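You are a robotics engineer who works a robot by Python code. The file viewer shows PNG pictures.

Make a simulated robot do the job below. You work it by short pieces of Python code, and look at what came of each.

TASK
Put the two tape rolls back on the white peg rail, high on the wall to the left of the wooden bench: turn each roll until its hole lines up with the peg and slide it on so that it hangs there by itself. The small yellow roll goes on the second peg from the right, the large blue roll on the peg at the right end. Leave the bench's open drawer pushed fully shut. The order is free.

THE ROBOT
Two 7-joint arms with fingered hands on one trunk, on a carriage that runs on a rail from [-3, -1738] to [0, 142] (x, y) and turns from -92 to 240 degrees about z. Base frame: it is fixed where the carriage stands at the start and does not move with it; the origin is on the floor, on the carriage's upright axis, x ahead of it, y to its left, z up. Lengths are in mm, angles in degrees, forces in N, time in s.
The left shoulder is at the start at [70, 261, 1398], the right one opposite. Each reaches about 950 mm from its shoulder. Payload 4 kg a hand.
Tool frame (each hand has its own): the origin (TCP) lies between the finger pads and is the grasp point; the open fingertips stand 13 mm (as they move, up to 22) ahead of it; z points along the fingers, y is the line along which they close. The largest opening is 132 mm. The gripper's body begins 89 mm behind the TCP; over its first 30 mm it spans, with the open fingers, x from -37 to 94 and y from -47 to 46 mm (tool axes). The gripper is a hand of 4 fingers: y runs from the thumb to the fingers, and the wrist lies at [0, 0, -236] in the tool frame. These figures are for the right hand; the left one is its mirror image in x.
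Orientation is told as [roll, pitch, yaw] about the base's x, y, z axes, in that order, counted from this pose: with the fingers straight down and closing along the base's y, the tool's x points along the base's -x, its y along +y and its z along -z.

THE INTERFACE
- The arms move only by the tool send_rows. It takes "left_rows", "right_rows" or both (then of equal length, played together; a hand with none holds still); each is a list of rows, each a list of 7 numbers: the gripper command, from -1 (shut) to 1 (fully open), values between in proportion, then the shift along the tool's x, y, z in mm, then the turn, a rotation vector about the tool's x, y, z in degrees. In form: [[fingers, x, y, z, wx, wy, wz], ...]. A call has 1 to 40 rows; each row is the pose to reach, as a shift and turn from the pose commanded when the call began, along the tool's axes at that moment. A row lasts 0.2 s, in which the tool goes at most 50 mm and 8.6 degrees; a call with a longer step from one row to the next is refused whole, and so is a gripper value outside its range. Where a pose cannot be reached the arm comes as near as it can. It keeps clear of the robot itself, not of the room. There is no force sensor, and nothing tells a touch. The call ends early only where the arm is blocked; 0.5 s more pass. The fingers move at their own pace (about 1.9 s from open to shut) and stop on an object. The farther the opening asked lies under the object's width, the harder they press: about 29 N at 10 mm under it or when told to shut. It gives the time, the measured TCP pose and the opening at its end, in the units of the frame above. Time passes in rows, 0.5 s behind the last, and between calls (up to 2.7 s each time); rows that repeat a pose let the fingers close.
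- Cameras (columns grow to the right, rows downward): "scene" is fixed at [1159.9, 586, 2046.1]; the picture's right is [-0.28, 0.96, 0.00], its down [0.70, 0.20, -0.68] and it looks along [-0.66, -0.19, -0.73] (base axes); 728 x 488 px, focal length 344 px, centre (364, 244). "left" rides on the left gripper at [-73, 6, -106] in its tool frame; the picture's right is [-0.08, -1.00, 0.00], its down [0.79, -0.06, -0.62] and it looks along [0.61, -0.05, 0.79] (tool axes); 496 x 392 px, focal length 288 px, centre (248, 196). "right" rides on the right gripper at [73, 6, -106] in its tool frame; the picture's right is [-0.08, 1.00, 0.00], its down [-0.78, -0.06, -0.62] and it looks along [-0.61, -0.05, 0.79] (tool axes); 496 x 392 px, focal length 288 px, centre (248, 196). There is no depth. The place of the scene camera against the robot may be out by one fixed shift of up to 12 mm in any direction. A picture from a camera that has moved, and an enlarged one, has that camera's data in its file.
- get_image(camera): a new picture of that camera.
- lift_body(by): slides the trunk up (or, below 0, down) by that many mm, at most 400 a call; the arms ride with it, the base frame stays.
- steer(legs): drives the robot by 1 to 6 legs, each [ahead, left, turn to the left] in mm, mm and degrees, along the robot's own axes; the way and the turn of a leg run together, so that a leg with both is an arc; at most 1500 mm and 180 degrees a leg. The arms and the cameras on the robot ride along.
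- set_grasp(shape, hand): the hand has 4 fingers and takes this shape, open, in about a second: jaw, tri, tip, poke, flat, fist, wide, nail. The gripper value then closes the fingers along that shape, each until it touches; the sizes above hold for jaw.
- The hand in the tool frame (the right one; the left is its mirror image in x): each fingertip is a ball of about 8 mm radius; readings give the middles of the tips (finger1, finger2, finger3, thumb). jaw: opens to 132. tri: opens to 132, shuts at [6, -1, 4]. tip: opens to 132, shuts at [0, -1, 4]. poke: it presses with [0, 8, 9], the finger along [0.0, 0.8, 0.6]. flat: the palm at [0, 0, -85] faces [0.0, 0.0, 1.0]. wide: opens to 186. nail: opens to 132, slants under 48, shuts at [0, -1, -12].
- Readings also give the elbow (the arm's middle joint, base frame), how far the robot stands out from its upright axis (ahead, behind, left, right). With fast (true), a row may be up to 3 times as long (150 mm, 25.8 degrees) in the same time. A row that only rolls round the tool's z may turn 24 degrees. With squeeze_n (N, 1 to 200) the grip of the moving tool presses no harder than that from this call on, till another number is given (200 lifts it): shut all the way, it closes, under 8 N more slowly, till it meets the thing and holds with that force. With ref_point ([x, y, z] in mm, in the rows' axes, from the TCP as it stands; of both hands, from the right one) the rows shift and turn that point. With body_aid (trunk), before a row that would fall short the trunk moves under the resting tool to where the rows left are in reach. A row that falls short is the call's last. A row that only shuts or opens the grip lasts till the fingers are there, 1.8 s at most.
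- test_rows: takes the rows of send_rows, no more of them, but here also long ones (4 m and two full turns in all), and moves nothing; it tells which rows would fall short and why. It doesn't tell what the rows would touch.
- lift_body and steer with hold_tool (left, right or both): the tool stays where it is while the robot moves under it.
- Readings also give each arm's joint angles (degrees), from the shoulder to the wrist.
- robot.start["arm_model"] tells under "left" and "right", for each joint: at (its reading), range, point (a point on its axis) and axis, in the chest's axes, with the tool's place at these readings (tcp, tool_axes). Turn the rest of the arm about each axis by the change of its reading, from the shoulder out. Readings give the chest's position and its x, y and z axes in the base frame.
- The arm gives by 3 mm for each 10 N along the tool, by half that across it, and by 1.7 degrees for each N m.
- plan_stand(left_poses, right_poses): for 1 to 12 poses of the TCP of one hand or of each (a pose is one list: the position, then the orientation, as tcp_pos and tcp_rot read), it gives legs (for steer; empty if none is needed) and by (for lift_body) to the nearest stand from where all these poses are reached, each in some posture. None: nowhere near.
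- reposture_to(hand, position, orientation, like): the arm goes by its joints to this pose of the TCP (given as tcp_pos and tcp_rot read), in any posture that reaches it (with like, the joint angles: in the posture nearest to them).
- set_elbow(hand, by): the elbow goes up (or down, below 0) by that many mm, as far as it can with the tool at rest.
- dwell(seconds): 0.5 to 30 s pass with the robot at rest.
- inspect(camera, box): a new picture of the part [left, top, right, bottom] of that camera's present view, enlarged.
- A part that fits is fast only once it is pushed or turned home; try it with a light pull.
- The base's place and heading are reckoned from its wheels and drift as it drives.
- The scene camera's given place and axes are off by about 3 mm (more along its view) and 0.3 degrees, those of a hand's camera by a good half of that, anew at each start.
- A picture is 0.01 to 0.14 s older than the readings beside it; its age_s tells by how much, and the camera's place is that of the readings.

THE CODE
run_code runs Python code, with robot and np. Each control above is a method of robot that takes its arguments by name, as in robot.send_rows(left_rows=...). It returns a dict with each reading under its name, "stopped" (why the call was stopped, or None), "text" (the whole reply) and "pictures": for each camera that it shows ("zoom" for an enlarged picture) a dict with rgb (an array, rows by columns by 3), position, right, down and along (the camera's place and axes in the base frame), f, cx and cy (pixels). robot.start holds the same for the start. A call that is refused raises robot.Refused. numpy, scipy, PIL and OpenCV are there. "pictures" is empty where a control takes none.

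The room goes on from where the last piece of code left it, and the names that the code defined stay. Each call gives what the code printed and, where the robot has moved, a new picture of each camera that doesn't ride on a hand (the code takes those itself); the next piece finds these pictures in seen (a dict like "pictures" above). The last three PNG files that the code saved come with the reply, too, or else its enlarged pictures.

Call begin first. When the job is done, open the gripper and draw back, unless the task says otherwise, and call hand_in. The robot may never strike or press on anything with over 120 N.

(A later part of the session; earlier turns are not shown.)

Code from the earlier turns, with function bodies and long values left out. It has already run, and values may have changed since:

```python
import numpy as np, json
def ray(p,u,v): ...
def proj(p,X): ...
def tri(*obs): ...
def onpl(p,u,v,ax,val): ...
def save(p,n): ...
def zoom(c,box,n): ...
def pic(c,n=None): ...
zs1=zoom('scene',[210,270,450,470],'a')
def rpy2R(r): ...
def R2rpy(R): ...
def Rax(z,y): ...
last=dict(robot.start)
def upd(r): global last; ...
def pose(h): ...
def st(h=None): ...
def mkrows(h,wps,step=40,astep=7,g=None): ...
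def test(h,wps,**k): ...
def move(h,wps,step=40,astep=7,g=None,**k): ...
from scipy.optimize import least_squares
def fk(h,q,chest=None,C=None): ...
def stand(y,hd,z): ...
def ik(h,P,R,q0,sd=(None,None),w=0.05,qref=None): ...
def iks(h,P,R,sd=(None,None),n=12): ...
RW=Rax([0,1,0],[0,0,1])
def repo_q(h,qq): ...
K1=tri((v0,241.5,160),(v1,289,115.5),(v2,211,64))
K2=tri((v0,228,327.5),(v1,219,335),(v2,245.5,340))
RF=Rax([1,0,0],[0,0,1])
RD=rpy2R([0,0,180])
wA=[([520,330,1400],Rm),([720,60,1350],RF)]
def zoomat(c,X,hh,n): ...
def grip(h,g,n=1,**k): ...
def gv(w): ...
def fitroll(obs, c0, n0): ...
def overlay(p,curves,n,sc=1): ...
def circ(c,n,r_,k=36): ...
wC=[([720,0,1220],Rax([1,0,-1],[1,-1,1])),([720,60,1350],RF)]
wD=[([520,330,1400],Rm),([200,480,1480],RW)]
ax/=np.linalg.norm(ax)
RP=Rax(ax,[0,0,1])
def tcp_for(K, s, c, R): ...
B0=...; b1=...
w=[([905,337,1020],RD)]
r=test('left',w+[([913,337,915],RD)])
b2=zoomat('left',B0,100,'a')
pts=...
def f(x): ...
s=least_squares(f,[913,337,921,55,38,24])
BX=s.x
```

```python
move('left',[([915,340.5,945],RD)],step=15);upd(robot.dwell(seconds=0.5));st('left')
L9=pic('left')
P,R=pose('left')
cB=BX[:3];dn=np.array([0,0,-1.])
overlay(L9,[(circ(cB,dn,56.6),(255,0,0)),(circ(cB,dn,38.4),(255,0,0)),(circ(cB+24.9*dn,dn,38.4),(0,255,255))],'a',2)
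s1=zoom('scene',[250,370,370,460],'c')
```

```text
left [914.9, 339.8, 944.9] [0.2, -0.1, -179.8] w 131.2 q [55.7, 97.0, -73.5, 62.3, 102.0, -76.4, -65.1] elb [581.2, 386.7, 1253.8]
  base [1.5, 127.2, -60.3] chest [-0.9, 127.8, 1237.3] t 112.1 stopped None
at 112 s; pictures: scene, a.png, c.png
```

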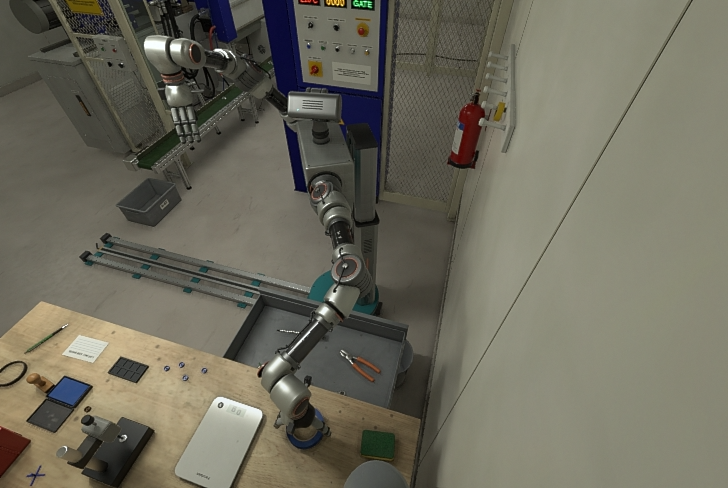

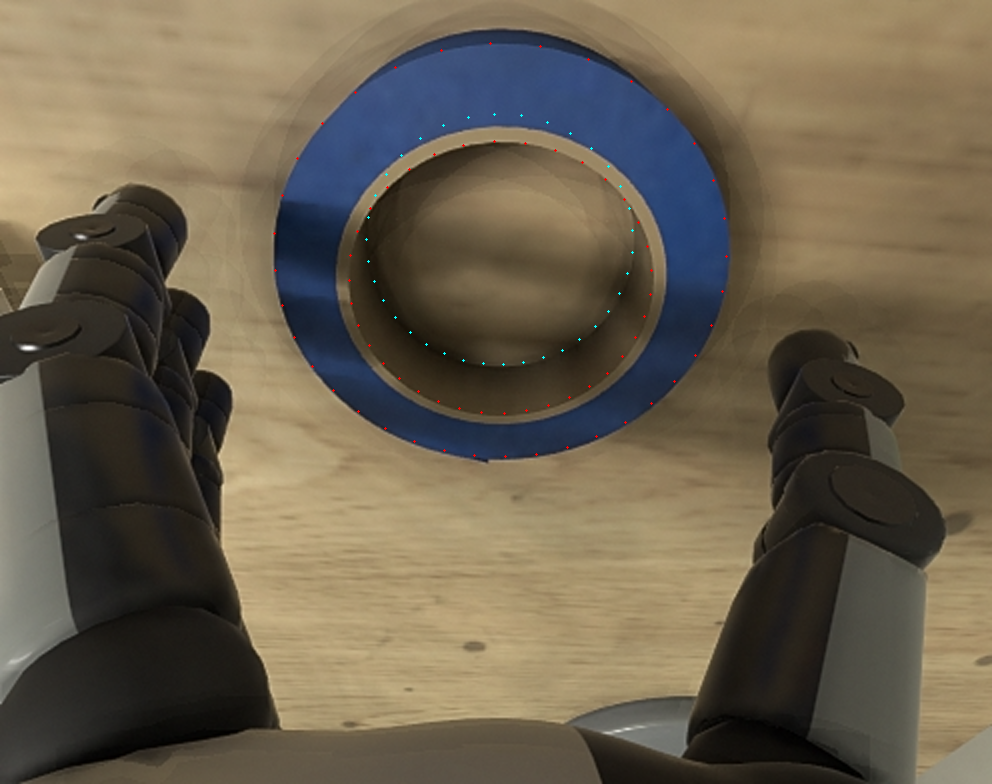

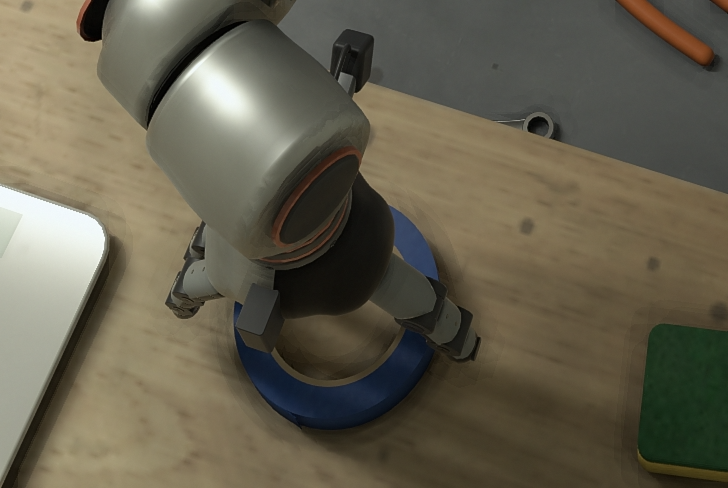

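```python
move('left',[([915,340.2,912],RD)],step=6);st('left');print(last['left_fingertips'])
pic('left','a')
grip('left',-1,3,squeeze_n=25);grip('left',-1,3);st('left')
pic('left','b')
move('left',[([915,340.2,945],RD)],step=7);st('left');print(last['left_fingertips'])
LB=pic('left','c')
```

```text
left [913.1, 340.7, 913.1] [-0.4, -0.2, 179.6] w 131.2 q [53.6, 95.0, -76.5, 60.4, 104.1, -72.2, -66.4] elb [586.8, 378.2, 1241.7]
  base [1.5, 127.2, -60.3] chest [-1.0, 127.8, 1237.3] t 113.7 stopped None
[[-22.9, 73.2, 5.2], [-0.7, 74.0, 4.9], [23.2, 73.6, 4.9], [0.2, -74.7, 3.0]]
w 103.2 [[-23.1, 54.5, 4.5], [0.1, 62.5, 5.2], [23.2, 54.3, 4.7], [0.0, -67.9, 3.8]] None
w 97.9 [[-23.1, 54.5, 4.5], [-0.7, 59.6, 5.7], [23.2, 54.3, 4.7], [0.0, -63.0, 2.7]] None
left [914.6, 341.1, 913.5] [-0.2, 0.0, 179.6] w 97.9 q [53.6, 95.0, -76.4, 60.2, 104.3, -72.2, -66.8] elb [583.9, 380.1, 1246.4]
  base [1.5, 127.2, -60.3] chest [-1.8, 127.7, 1236.6] t 116.5 stopped None
left [915.9, 339.5, 944.6] [-0.3, 0.0, -179.8] w 97.5 q [54.9, 96.6, -72.9, 61.8, 101.8, -76.5, -65.1] elb [584.6, 383.6, 1251.3]
  base [1.5, 127.2, -60.3] chest [-1.3, 127.9, 1236.6] t 117.9 stopped None
[[-23.1, 54.5, 4.5], [-0.7, 59.6, 5.7], [23.0, 53.4, 6.1], [0.0, -63.0, 2.7]]
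at 118 s; pictures: scene, a.png, b.png, c.png
```

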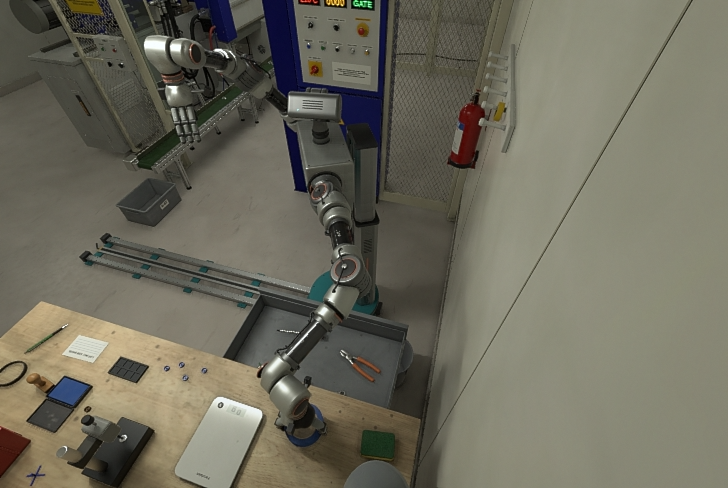

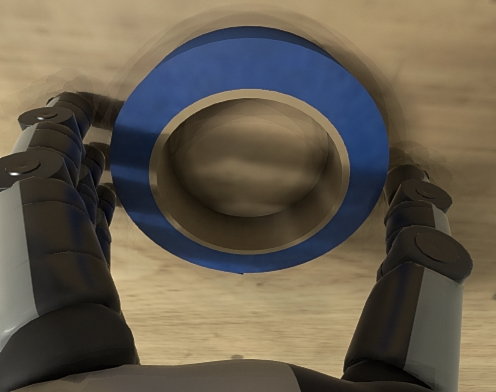

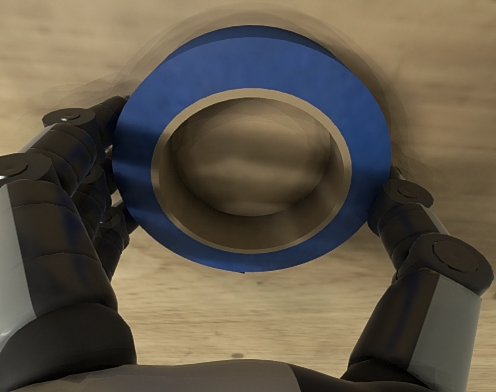

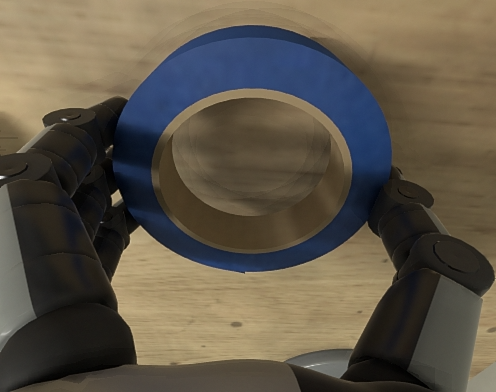

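```python
move('left',[([905,337,1010],RD),([780,320,1060],RD)],step=25);st('left')
upd(robot.lift_body(by=160));st('left')
w=[([740,0,1200],rpy2R([0,0,150])),([626,-262,1150],rpy2R([0,0,120]))]
r=test('left',w)
if 'every row' in r['text']:
    move('left',w,step=30,astep=5);st('left')
    h=np.radians(last['robot x, y, heading'][2]);d=-349-last['robot x, y, heading'][1]
    upd(robot.steer(legs=[[float(d*np.sin(h)),float(d*np.cos(h)),0]]));st('left')
    upd(robot.steer(legs=[[0,0,-last['robot x, y, heading'][2]]]));st()
    pic('left','a')
```

```text
left [779.4, 320.3, 1059.3] [0.1, 0.1, -179.8] w 97.4 q [61.0, 121.7, -68.2, 104.3, 103.6, -82.9, -44.8] elb [481.1, 486.2, 1329.0]
  base [1.5, 127.2, -60.3] chest [-0.0, 128.3, 1234.4] t 120.2 stopped None
left [779.2, 320.8, 1219.0] [0.1, 0.0, -179.8] w 97.4 q [62.3, 121.4, -68.9, 104.4, 103.0, -83.6, -44.7] elb [480.7, 487.7, 1485.6]
  base [1.5, 127.2, -60.3] chest [0.2, 127.2, 1395.8] t 122.7 stopped None
every row is in reach
left fingertips at the last pose, as now bent (base frame): [[565.0, -269.0, 1146.0], [572.0, -291.0, 1146.0], [590.0, -308.0, 1146.0], [679.0, -230.0, 1148.0]]
left [623.6, -262.8, 1151.2] [0.0, 0.2, 120.0] w 96.5 q [72.2, 44.4, -64.5, 91.9, 77.4, -102.7, -46.4] elb [608.2, 75.8, 1320.9]
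  base [1.5, 127.2, -60.3] chest [-0.3, 128.2, 1396.2] t 127.5 stopped None
left [623.1, -737.7, 1150.6] [0.0, 0.2, 120.0] w 96.5 q [72.1, 44.4, -64.5, 92.0, 77.4, -102.6, -46.5] elb [608.7, -400.1, 1320.2]
  base [-1.4, -347.4, -60.1] chest [-0.9, -347.4, 1396.2] t 130.9 stopped None
left [646.7, 4.3, 1152.3] [0.1, 0.2, -179.4] w 96.5 q [72.1, 44.5, -64.5, 92.0, 77.4, -102.6, -46.5] elb [344.2, 156.9, 1318.8]
right [480.4, -296.2, 1614.5] [0.0, 0.0, 0.3] w 131.6 q [143.5, -7.5, -92.6, 48.7, 139.3, -115.3, -23.4] elb [287.1, -525.5, 1687.0]
  base [-2.4, -348.5, 0.2] chest [-0.4, -347.5, 1396.3] t 134.2 stopped None
at 134 s; pictures: scene, a.png
```

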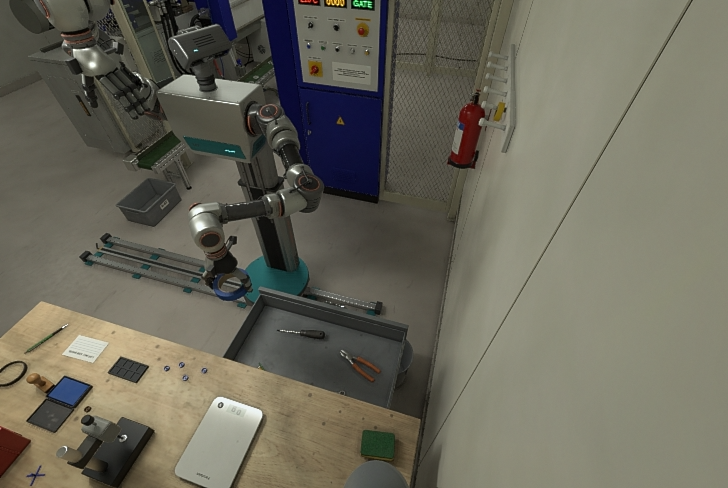

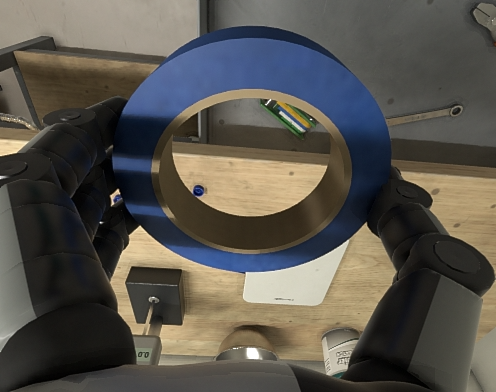

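```python
r=test('left',wC+wD)
if 'every row' in r['text']:
    move('left',wC,step=30,astep=5);st('left')
    move('left',wD,step=30,astep=5);st('left')
    move('left',[([120,560,1520],RP)],step=25);upd(robot.dwell(seconds=0.5));st('left');print(last['left_fingertips'])
    LC=pic('left')
    overlay(LC,[(circ(K1[0],ax,11.7),(255,0,0)),(circ(K2[0],ax,11.7),(255,0,0))],'a',2)
```

```text
every row is in reach
left fingertips at the last pose, as now bent (base frame): [[221.0, 486.0, 1534.0], [198.0, 486.0, 1539.0], [175.0, 486.0, 1532.0], [198.0, 484.0, 1416.0]]
left [718.4, 61.7, 1350.4] [89.7, 0.0, -90.0] w 96.2 q [28.7, 48.1, -24.1, 113.4, -2.1, -41.9, 53.9] elb [214.9, 184.0, 1184.7]
  base [-2.4, -348.5, 0.3] chest [0.1, -346.9, 1396.5] t 139.8 stopped None
left [199.0, 480.5, 1474.8] [89.9, -0.3, -0.1] w 96.1 q [-11.9, 50.7, 57.3, 125.8, -19.6, -91.0, 38.3] elb [39.2, 219.4, 1181.0]
  base [-2.3, -348.5, 0.3] chest [-0.3, -346.4, 1396.0] t 145.3 stopped None
left [119.7, 560.4, 1520.2] [83.4, 0.2, 0.1] w 96.1 q [-11.1, 58.5, 75.5, 113.3, -4.6, -88.6, 24.2] elb [42.7, 247.4, 1229.4]
  base [-2.3, -348.5, 0.3] chest [-0.7, -346.9, 1396.2] t 147.4 stopped None
[[-23.1, 54.5, 4.5], [-0.7, 59.6, 5.7], [23.0, 53.4, 6.1], [-0.4, -61.9, 3.1]]
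at 147 s; pictures: scene, a.png
```

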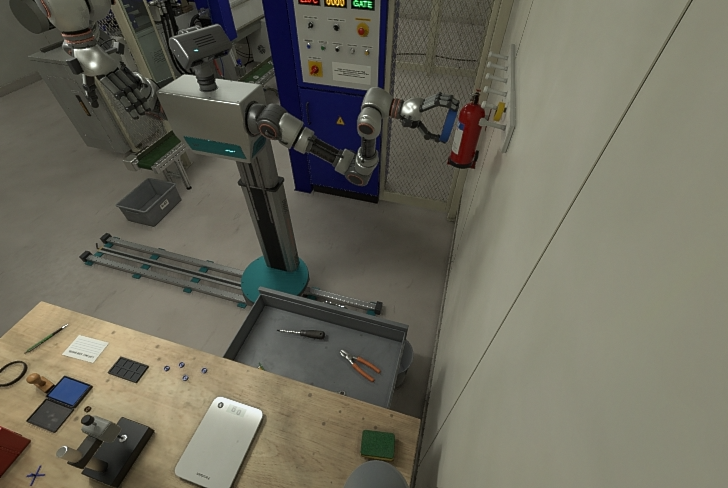

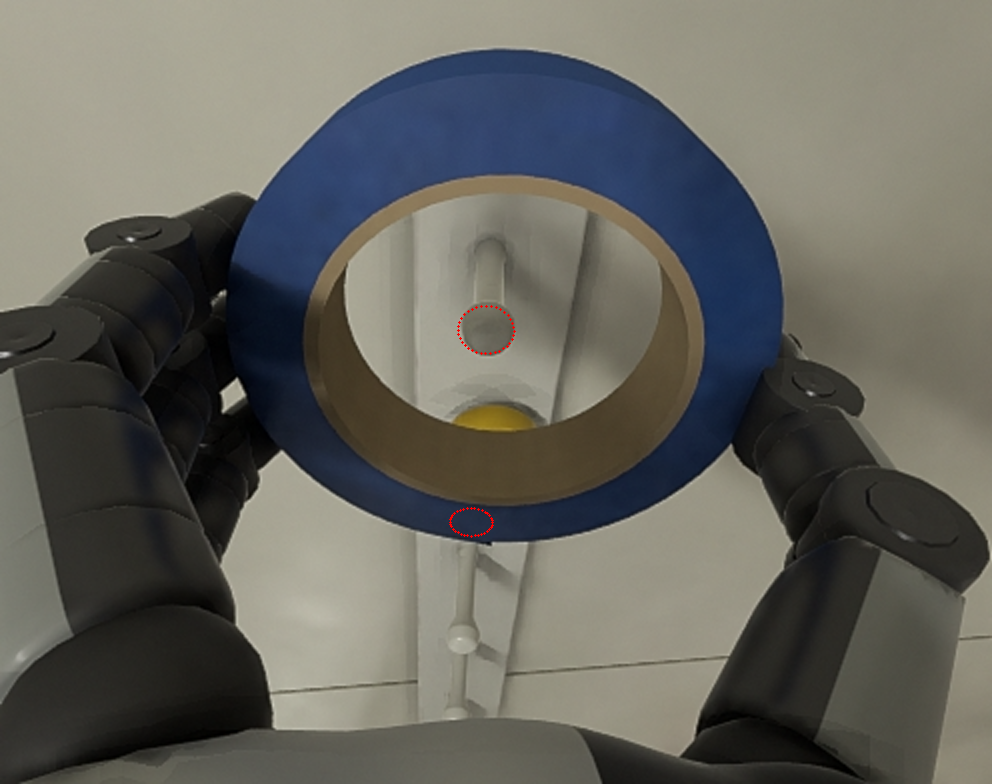

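```python
P,R=pose('left')
o=[(227,312,56.6,0),(783,305,56.6,0),(503,73,56.6,0),(503,541,56.6,0),(319,345,38.4,0),(690,345,38.4,0),(503,193,38.4,0),(503,497,38.4,0),(503,431,38.4,24.9),(503,48,56.6,24.9)]
c,n,res=fitroll([(LC,u/2,v/2,a,b) for u,v,a,b in o],P,R[:,2]);cBt=R.T@(c-P);nBt=R.T@n;print(cBt,nBt*100,res)
Kb=onpl(LC,488/2,329/2,1,659.1);print(Kb)
up=RP[:,1]
move('left',[(tcp_for(Kb,-55,cBt,RP)-8*up,RP)],step=15);st('left')
pic('left','a')
move('left',[(tcp_for(Kb,0,cBt,RP)-8*up,RP)],step=7);st('left')
pic('left','b')
s1=zoom('scene',[440,90,530,160],'c')
```

```text
[-1.1 -2.3 -8.2] [ -0.2  -0.1 100. ] [-0.1 -0.1  0.  -0.2  0.2  0.2  0.   0.2  0.2  0.1]
[  64.8  659.1 1507.4]
left [64.7, 609.4, 1507.3] [83.4, -0.4, 0.0] w 96.1 q [-10.1, 57.4, 83.7, 105.2, -1.2, -79.0, 16.3] elb [38.4, 244.9, 1226.1]
  base [-2.3, -348.5, 0.3] chest [-0.6, -346.8, 1396.2] t 149.1 stopped None
left [63.4, 668.3, 1500.3] [83.3, 0.0, 0.1] w 96.2 q [-10.9, 60.6, 84.0, 92.7, -0.8, -69.9, 16.5] elb [40.1, 255.3, 1242.5]
  base [-2.3, -348.5, 0.3] chest [-0.5, -346.7, 1396.5] t 151.4 stopped None
at 151 s; pictures: scene, a.png, b.png, c.png
```

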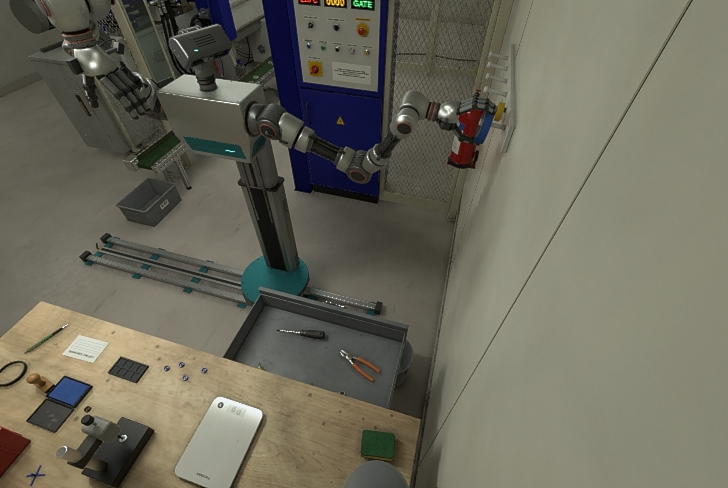

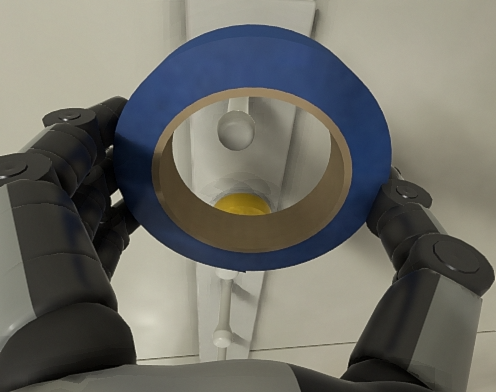

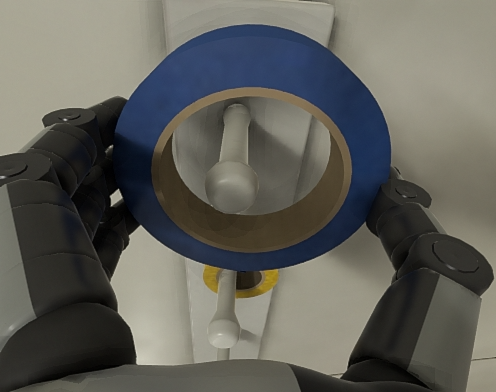

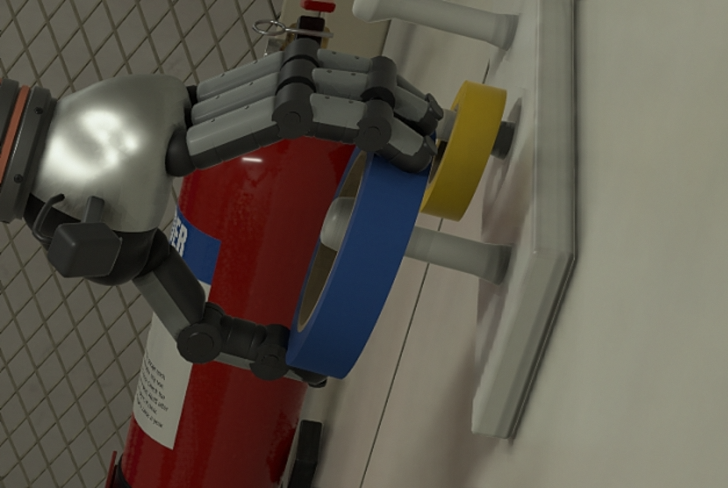

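```python
move('left',[(tcp_for(Kb,30,cBt,RP)-8*up,RP)],step=6)
move('left',[(tcp_for(Kb,30,cBt,RP)-28.5*up,RP)],step=4);st('left')
pic('left','a');zoom('left',[140,80,300,240],'b')
s1=zoom('scene',[440,90,530,160],'c')
```

```text
left [63.5, 694.0, 1477.6] [83.3, 0.0, 0.1] w 96.2 q [-11.6, 59.9, 83.4, 87.4, -1.1, -63.8, 18.0] elb [36.1, 254.8, 1243.7]
  base [-2.3, -348.5, 0.3] chest [0.2, -348.0, 1397.4] t 154.4 stopped None
at 154 s; pictures: scene, a.png, b.png, c.png
```

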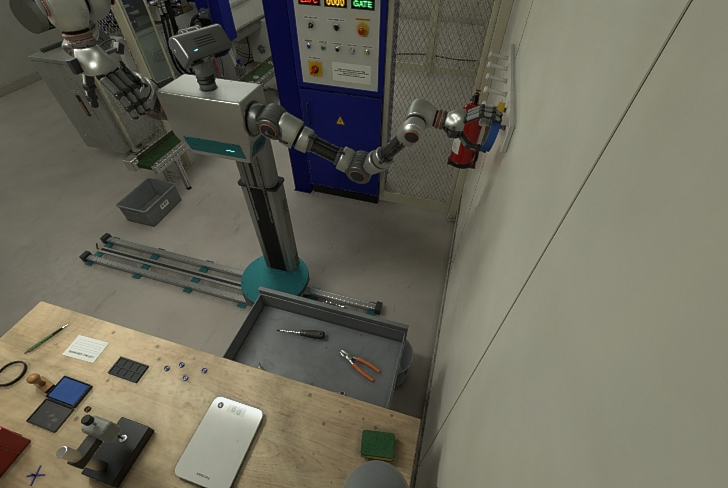

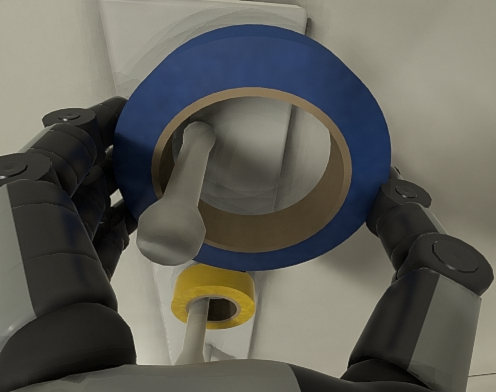

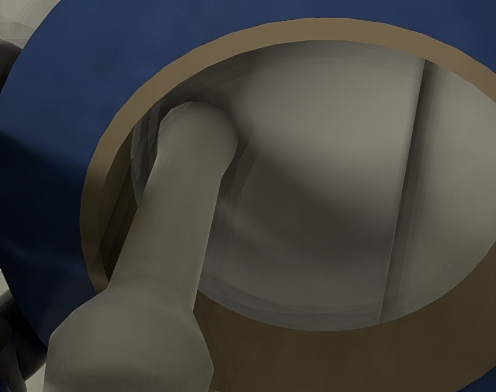

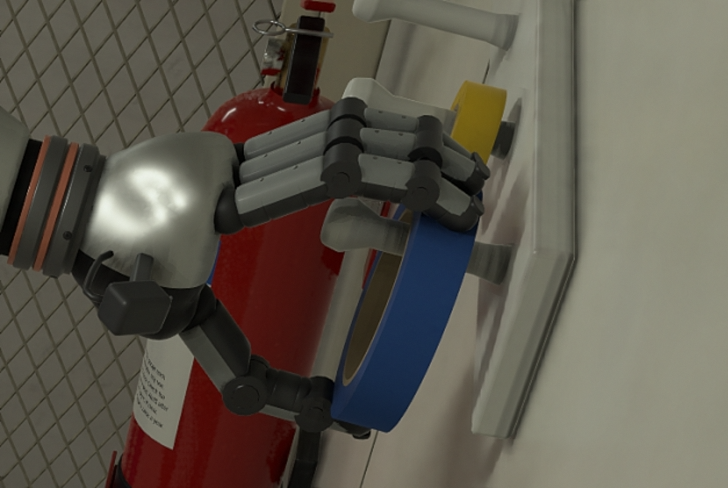

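```python
move('left',[(tcp_for(Kb,30,cBt,RP)-31*up,RP)],step=2)
grip('left',1,3);upd(robot.dwell(seconds=1));st('left')
pic('left','a')
s1=zoom('scene',[440,90,530,160],'c')
```

```text
w 132.2 [[-23.1, 73.6, 4.6], [0.2, 74.4, 5.7], [22.7, 74.5, 5.0], [0.2, -76.9, 2.9]] None
left [63.5, 695.8, 1475.0] [83.3, 0.0, 0.1] w 132.2 q [-11.5, 59.5, 83.2, 87.3, -1.2, -63.5, 18.1] elb [35.6, 248.2, 1238.6]
  base [-2.3, -348.5, 0.3] chest [0.4, -348.1, 1397.4] t 158.0 stopped None
at 158 s; pictures: scene, a.png, c.png
```

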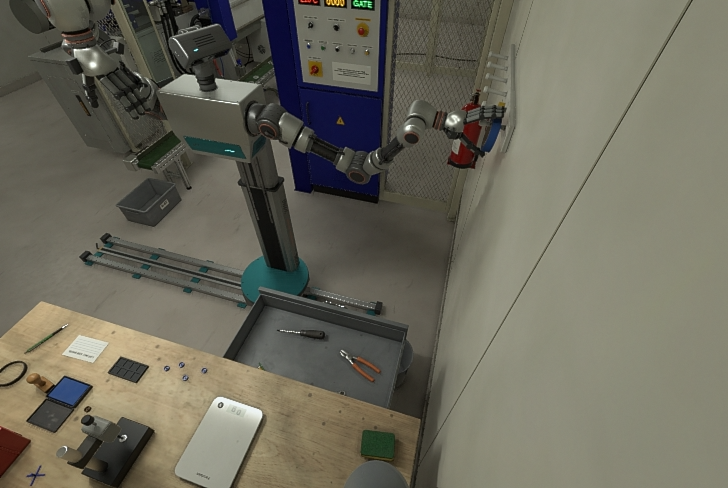

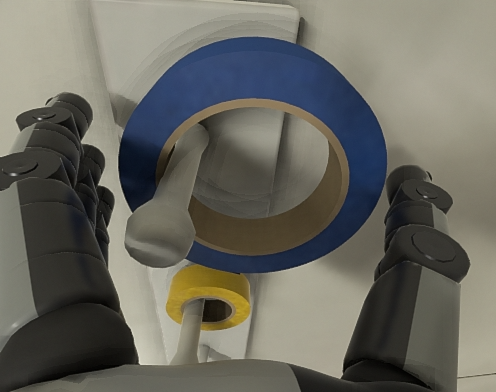

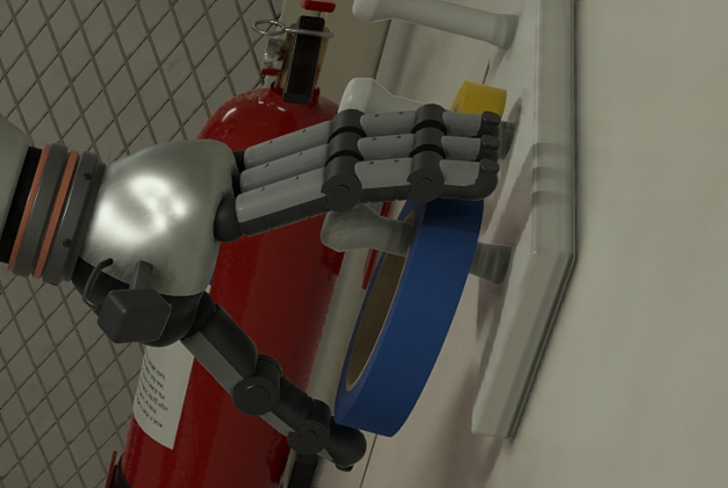

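```python
P,R=pose('left')
move('left',[(P-30*ax-1.5*up,RP)],step=6)
move('left',[(P-130*ax-1.5*up,RP)],step=15);move('left',[([200,480,1480],RW)]);st('left')
pic('left','a')
s1=zoom('scene',[440,40,560,170],'c')
```

```text
left [201.0, 479.2, 1481.3] [90.3, -0.2, 0.2] w 132.2 q [-10.3, 51.2, 56.3, 125.1, -20.4, -90.9, 37.4] elb [46.7, 220.8, 1186.0]
  base [-2.3, -348.5, 0.3] chest [0.2, -347.5, 1396.8] t 163.5 stopped None
at 164 s; pictures: scene, a.png, c.png
```

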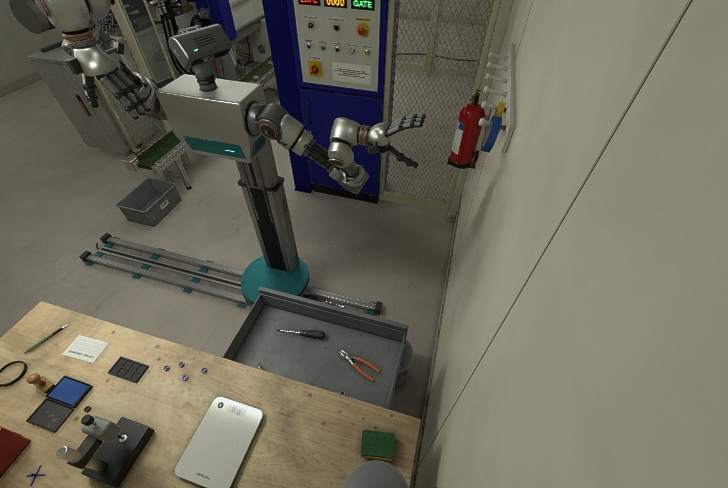

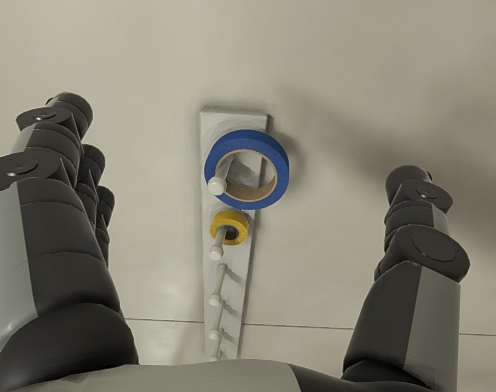

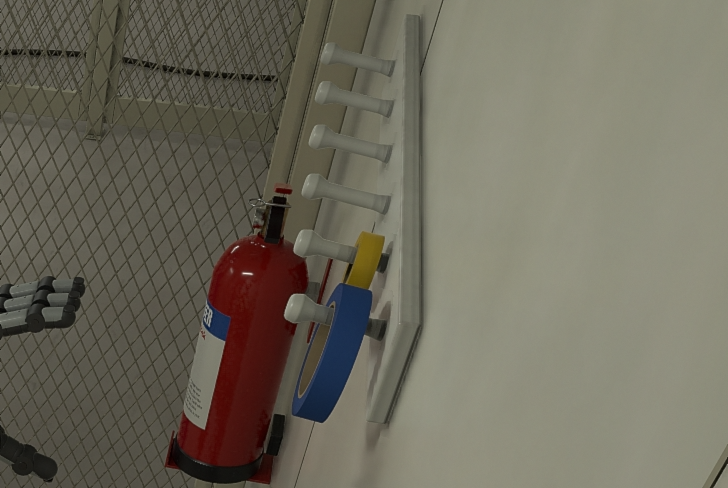

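```python
def Rpush(a,y=[0,-1,0]): return Rax([np.cos(np.radians(a)),0,-np.sin(np.radians(a))],y)
for sd in [(-100,0,1150),(-100,0,1200),(-180,0,1150)]:
  for nm,R in (('RF',RF),('p15',Rpush(15)),('p0',Rpush(0))):
    q=np.array([10,40,-20,100,0,-30,20.]) if nm=='RF' else np.array([10,40,-20,100,0,-30,-60.])
    print(sd,nm)
    for P in ([810,240,795],[600,240,795],[370,240,795]):
        q,e,m,el=ik('left',np.array(P,float),R,q,stand(*sd));print('   ',P,np.round(q),round(e,1),round(m),np.round(el))
```

```text
(-100, 0, 1150) RF
    [810, 240, 795] [23.  2. -1. 67. -4. -0.  6.] 0.0 25 [243. 174. 819.]
    [600, 240, 795] [-10.   4.   2.  99. -51.   2.  56.] 0.0 27 [ 34. 191. 779.]
    [370, 240, 795] [-46.  -3.   6. 123. -27.  15.  28.] 0.0 20 [-178.  142.  871.]
(-100, 0, 1150) p15
    [810, 240, 795] [ 28.  26. -35.  70. -28. -21. -21.] 0.0 49 [254. 310. 860.]
    [600, 240, 795] [  8.  55. -49. 108. -45. -43.  11.] 0.0 36 [122. 452. 921.]
    [370, 240, 795] [-11.  75. -67. 128. -72. -70.  34.] 0.0 16 [  58.  514. 1026.]
(-100, 0, 1150) p0
    [810, 240, 795] [ 23.   2.  -0.  65. -15.   2. -73.] 0.0 25 [245. 173. 820.]
    [600, 240, 795] [-10.   5.   1. 100. -43.   0. -42.] 0.0 28 [ 33. 193. 779.]
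    [370, 240, 795] [-46.  -5.   7. 122. -32.  16. -57.] 0.0 18 [-176.  135.  869.]
(-100, 0, 1200) RF
    [810, 240, 795] [ 23.   5.  -3.  66.  43.   1. -37.] 0.0 28 [244. 189. 870.]
    [600, 240, 795] [-10.   2.   0.  99.  -3.   1.   5.] 0.0 25 [ 34. 174. 828.]
    [370, 240, 795] [-45.  -1.   3. 117.  -9.  18.  11.] 0.0 21 [-171.  157.  914.]
(-100, 0, 1200) p15
    [810, 240, 795] [ 26.  20. -27.  59. -47. -11. -12.] 0.0 43 [252. 273. 893.]
    [600, 240, 795] [  4.  49. -44.  99. -55. -37.  16.] 0.0 45 [109. 427. 940.]
    [370, 240, 795] [-12.  69. -66. 118. -75. -67.  38.] 0.0 26 [  51.  500. 1043.]
(-100, 0, 1200) p0
    [810, 240, 795] [ 24.   2.  -2.  58.   4.   8. -91.] 0.0 25 [251. 175. 873.]
    [600, 240, 795] [-10.   0.   3.  94. -29.   7. -61.] 0.0 23 [ 39. 165. 827.]
    [370, 240, 795] [-43.  -6.   8. 114. -27.  22. -64.] 0.0 17 [-161.  127.  908.]
(-180, 0, 1150) RF
    [810, 240, 795] [24. 14. -6. 67. 16.  1. -1.] 0.0 37 [244. 167. 830.]
    [600, 240, 795] [-10.  14.   4.  98. -32.   3.  47.] 0.0 37 [ 35. 175. 790.]
    [370, 240, 795] [-43.   1.  19. 116. -37.  22.  49.] 0.0 23 [-162.   98.  858.]
(-180, 0, 1150) p15
    [810, 240, 795] [ 27.  30. -30.  68. -17. -14. -32.] 0.0 53 [246. 254. 869.]
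    [600, 240, 795] [  8.  66. -49. 102. -53. -35.  30.] 0.0 42 [115. 412. 981.]
    [370, 240, 795] [ -6.  88. -73. 122. -75. -68.  53.] 0.0 22 [  74.  452. 1103.]
(-180, 0, 1150) p0
    [810, 240, 795] [ 24.  13.  -5.  61.  -6.   5. -70.] 0.0 36 [247. 162. 831.]
    [600, 240, 795] [ -9.  11.  10.  94. -56.  10. -21.] 0.0 34 [ 41. 159. 785.]
    [370, 240, 795] [-42.  -0.  21. 116. -41.  24. -37.] 0.0 23 [-159.   89.  854.]
at 164 s; pictures: none, as the robot has not moved
```

```python
w2_=[([620,40,1200],Rax([1,0,-0.3],[0,-1,1])),([380,30,1130],Rpush(35))]
r=test('left',wA+w2_)
if 'every row' in r['text']:
    move('left',wA);move('left',w2_);st('left')
    upd(robot.steer(legs=[[0,215,0]]));st('left')
    upd(robot.lift_body(by=-150));st('left')
    D1=pic('left','a')
```

```text
left hand would fall short: row 33, 34 (row 33: joint 4 at its end (1 is at the shoulder); short by 20.0 mm and 4.0 degrees; the last pose is in reach with the trunk moved by 50.0 mm; with body_aid the robot looks for a place from which the rows are in reach)
left fingertips at the last pose, as now bent (base frame): [[369.0, -44.0, 1110.0], [383.0, -44.0, 1128.0], [396.0, -44.0, 1147.0], [381.0, 106.0, 1129.0]]
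at 164 s; pictures: scene
```

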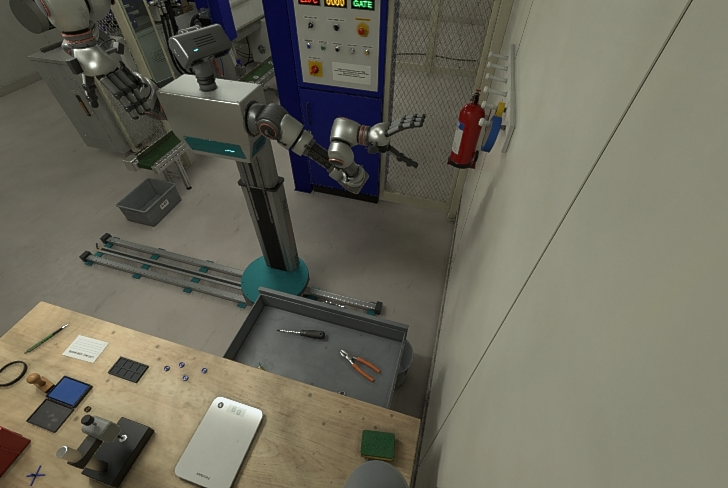

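```python
w2_=[([620,40,1150],Rax([1,0,-0.3],[0,-1,1])),([360,30,1010],Rpush(30))]
r=test('left',wA+w2_)
if 'every row' in r['text']:
    move('left',wA);move('left',w2_);st('left')
    upd(robot.steer(legs=[[0,215,0]]));st('left')
    upd(robot.lift_body(by=-70));st('left')
    D1=pic('left','a')
```

```text
every row is in reach
left fingertips at the last pose, as now bent (base frame): [[351.0, -45.0, 989.0], [363.0, -45.0, 1009.0], [374.0, -44.0, 1029.0], [361.0, 105.0, 1009.0]]
left [359.2, 30.6, 1009.9] [-0.5, 60.2, 179.5] w 132.2 q [-32.2, 81.1, -43.8, 129.8, -58.9, -57.4, 31.8] elb [42.8, 277.8, 1317.0]
  base [-2.3, -348.5, 0.3] chest [0.1, -347.4, 1396.9] t 171.6 stopped None
left [359.5, 247.5, 1009.1] [-0.1, 60.1, -180.1] w 132.2 q [-32.1, 81.1, -43.8, 129.9, -58.6, -57.3, 31.7] elb [38.3, 498.0, 1319.6]
  base [-0.1, -134.6, 0.5] chest [-0.2, -129.5, 1397.0] t 173.8 stopped None
left [361.1, 246.7, 939.9] [-0.3, 60.1, 180.0] w 132.2 q [-32.1, 81.1, -43.7, 130.0, -58.5, -57.3, 31.6] elb [41.7, 497.4, 1248.0]
  base [-0.1, -134.7, 0.4] chest [-0.3, -131.4, 1326.5] t 175.2 stopped None
at 175 s; pictures: scene, a.png
```

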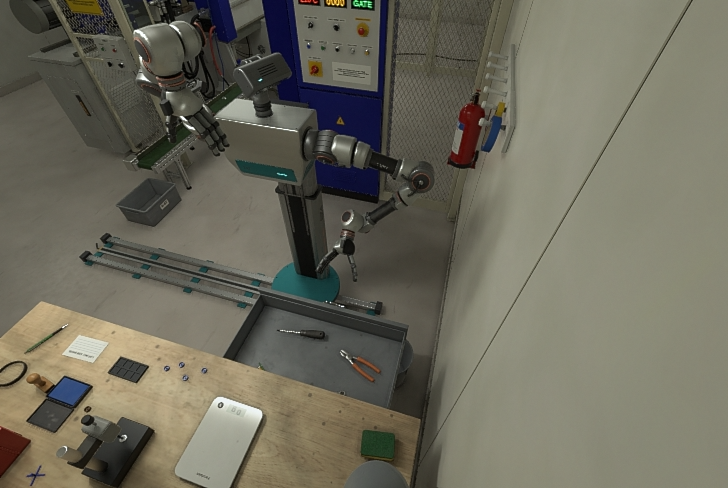

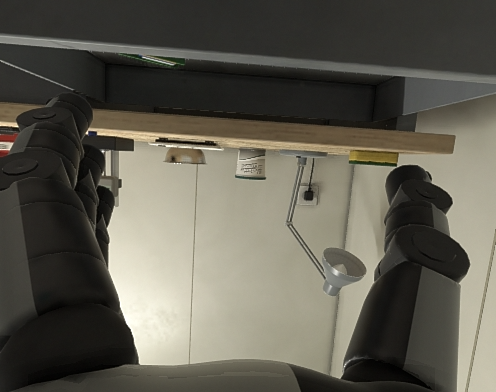

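```python
print([onpl(zs1,378,82,2,z) for z in (780,800,820)])
w=[([325,246,935],Rpush(30))]
r=test('left',w)
move('left',w);upd(robot.lift_body(by=-110));st('left')
D2=pic('left','a')
sD=zoom('scene',[230,250,430,380],'b')
```

```text
[array([397.2, 237.5, 780. ]), array([409.3, 243. , 800. ]), array([421.3, 248.5, 820. ])]
every row is in reach
left fingertips at the last pose, as now bent (base frame): [[315.0, 174.0, 912.0], [327.0, 174.0, 932.0], [338.0, 174.0, 952.0], [325.0, 324.0, 933.0]]
left [323.7, 247.7, 825.5] [-0.3, 60.1, 180.0] w 132.2 q [-36.3, 82.6, -46.5, 129.9, -64.8, -61.6, 36.3] elb [41.6, 497.2, 1144.5]
  base [-0.1, -134.7, 0.4] chest [-0.9, -131.0, 1217.2] t 178.6 stopped None
at 179 s; pictures: scene, a.png, b.png
```

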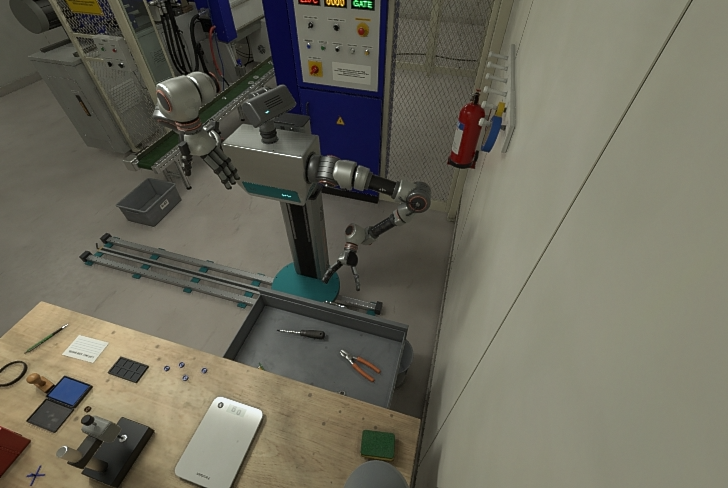

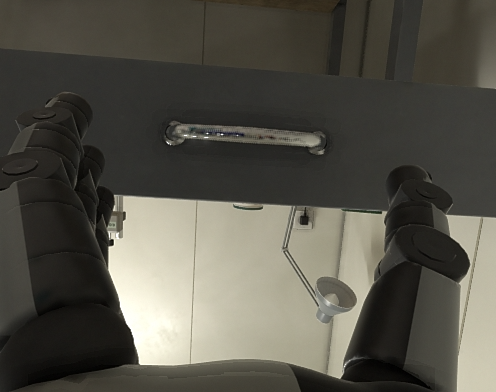

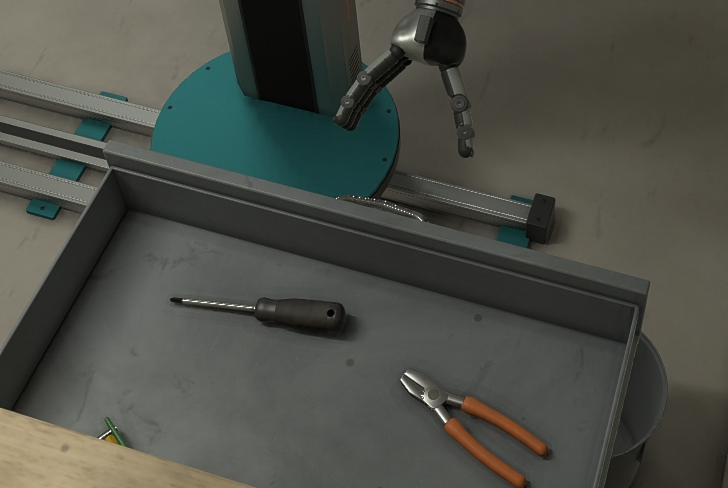

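```python
print(tri((D2,246,134),(sD,385,204)))
w=[([350,330,795],Rpush(15))]
r=test('left',w)
move('left',w,step=25);upd(robot.dwell(seconds=0.5));st('left')
D3=pic('left','a')
upd(robot.set_grasp(shape='fist',hand='left'));st('left');print(last['left_fingertips'])
D4=pic('left','b')
sD2=zoom('scene',[290,230,410,320],'c')
```

```text
(array([410.4, 245.6, 798.3]), array([2.2, 2.2]))
every row is in reach
left fingertips at the last pose, as now bent (base frame): [[348.0, 255.0, 770.0], [354.0, 255.0, 792.0], [360.0, 255.0, 814.0], [353.0, 405.0, 792.0]]
left [349.4, 329.8, 792.4] [1.5, 74.9, -178.9] w 132.2 q [-33.6, 79.8, -44.0, 106.8, -85.8, -62.0, 63.7] elb [34.6, 494.2, 1131.0]
  base [-0.1, -134.7, 0.4] chest [-0.8, -130.8, 1217.2] t 180.4 stopped None
left [349.3, 329.7, 792.4] [1.5, 74.8, -179.0] w 0.1 q [-33.6, 79.8, -44.0, 106.8, -85.8, -62.0, 63.6] elb [34.6, 494.2, 1131.0]
  base [-0.1, -134.7, 0.4] chest [-0.8, -130.9, 1217.2] t 182.0 stopped None
[[-24.1, -39.8, -97.9], [0.4, 0.8, 8.5], [22.5, -40.2, -101.7], [0.9, -7.1, 2.4]]
at 182 s; pictures: scene, a.png, b.png, c.png
```

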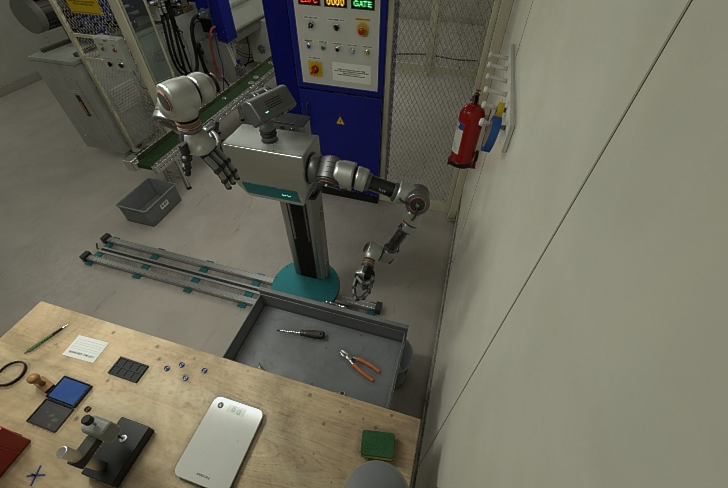

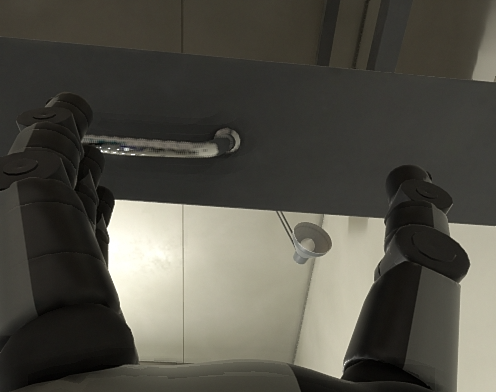

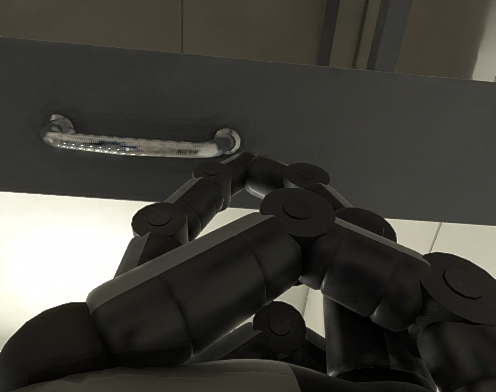

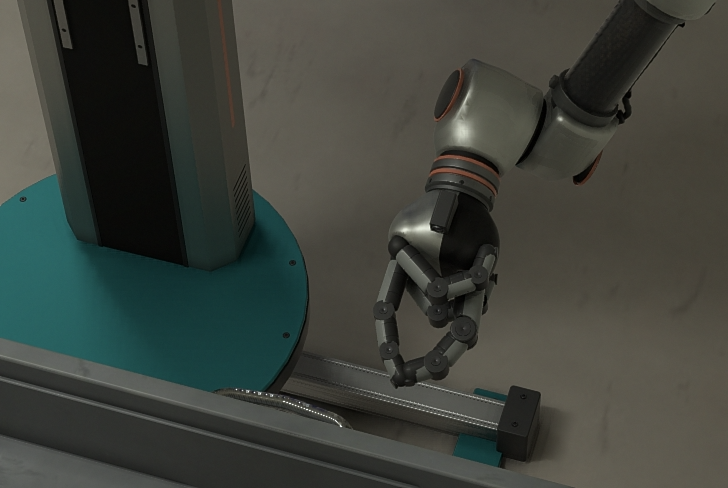

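```python
F1=tri((D2,174,137),(D4,59,127));F2=tri((D2,318,147),(D4,227,141));print(F1,F2)
xf=(F1[0][0]+F2[0][0])/2
print('top',onpl(D3,250,207,0,xf),'bottom',onpl(D3,250,60,0,xf))
upd(robot.set_grasp(shape='jaw',hand='left'))
grip('left',gv(6),3,squeeze_n=20)
w=[([390,365,795],Rpush(4))]
r=test('left',w+[([600,365,795],None),([810,365,795],None)])
move('left',w,step=20);st('left')
D5=pic('left','a')
sD2=zoom('scene',[290,230,410,320],'c')
```

```text
(array([457.3, 185. , 800.4]), array([1.2, 1.2])) (array([459.7, 315.2, 801.1]), array([0.7, 0.7]))
top [458.5 338.4 857. ] bottom [458.5 328.4 740.3]
w 5.4 [[-23.5, 10.4, 4.8], [-0.8, 9.3, 6.3], [23.3, 10.1, 4.7], [0.2, -13.3, 3.1]] None
every row is in reach
left fingertips at the last pose, as now bent (base frame): [[814.0, 355.0, 774.0], [816.0, 355.0, 797.0], [817.0, 355.0, 820.0], [813.0, 378.0, 797.0]]
left [389.9, 364.5, 794.6] [-2.1, 86.2, 177.9] w 6.0 q [-27.3, 73.6, -41.5, 94.7, -95.2, -63.6, 72.9] elb [30.2, 483.3, 1092.7]
  base [-0.1, -134.7, 0.4] chest [-0.8, -131.0, 1217.2] t 187.4 stopped None
at 187 s; pictures: scene, a.png, c.png
```

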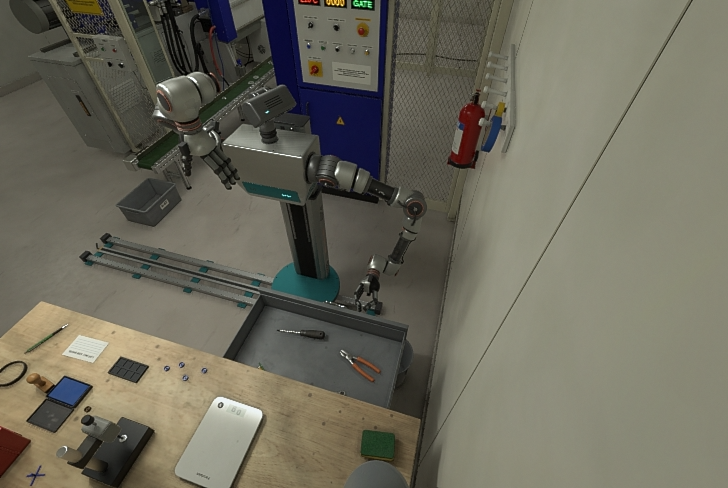

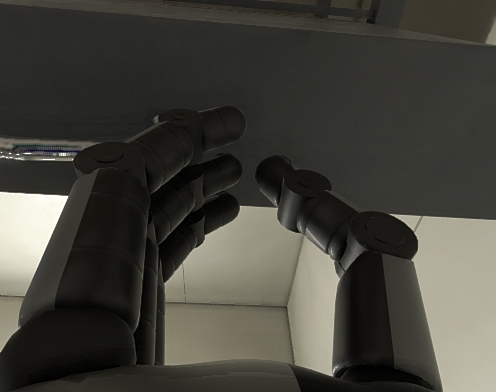

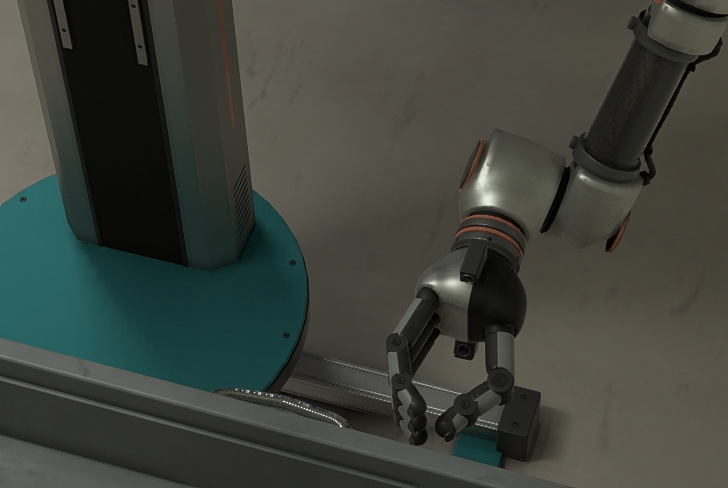

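```python
RPu=Rpush(4)
move('left',[([430,378,797],RPu)],step=15)
move('left',[([470,378,797],RPu)],step=4);st('left');print(last['left_fingertips'])
move('left',[([725,378,797],RPu)],step=10);st('left');print(last['left_fingertips'])
D6=pic('left','a')
sD3=zoom('scene',[200,300,440,460],'c')
```

```text
left [467.7, 377.4, 795.4] [-0.8, 86.0, 179.2] w 6.3 q [-16.5, 70.2, -39.5, 88.9, -96.7, -51.5, 75.6] elb [46.5, 476.7, 1067.1]
  base [-0.1, -134.7, 0.4] chest [-1.2, -130.9, 1217.2] t 190.8 stopped None
[[-23.5, 10.4, 4.8], [0.4, 11.1, 4.8], [23.3, 10.1, 4.7], [0.2, -13.3, 3.1]]
left [726.1, 377.8, 797.5] [-0.8, 85.9, 179.4] w 6.0 q [29.9, 49.2, -51.9, 53.2, -119.4, -26.5, 96.0] elb [214.5, 396.9, 1000.7]
  base [-0.1, -134.7, 0.4] chest [-0.9, -131.0, 1217.2] t 196.5 stopped None
[[-23.5, 10.4, 4.8], [0.4, 11.1, 4.8], [22.8, 11.7, 5.3], [0.2, -13.3, 3.1]]
at 196 s; pictures: scene, a.png, c.png
```

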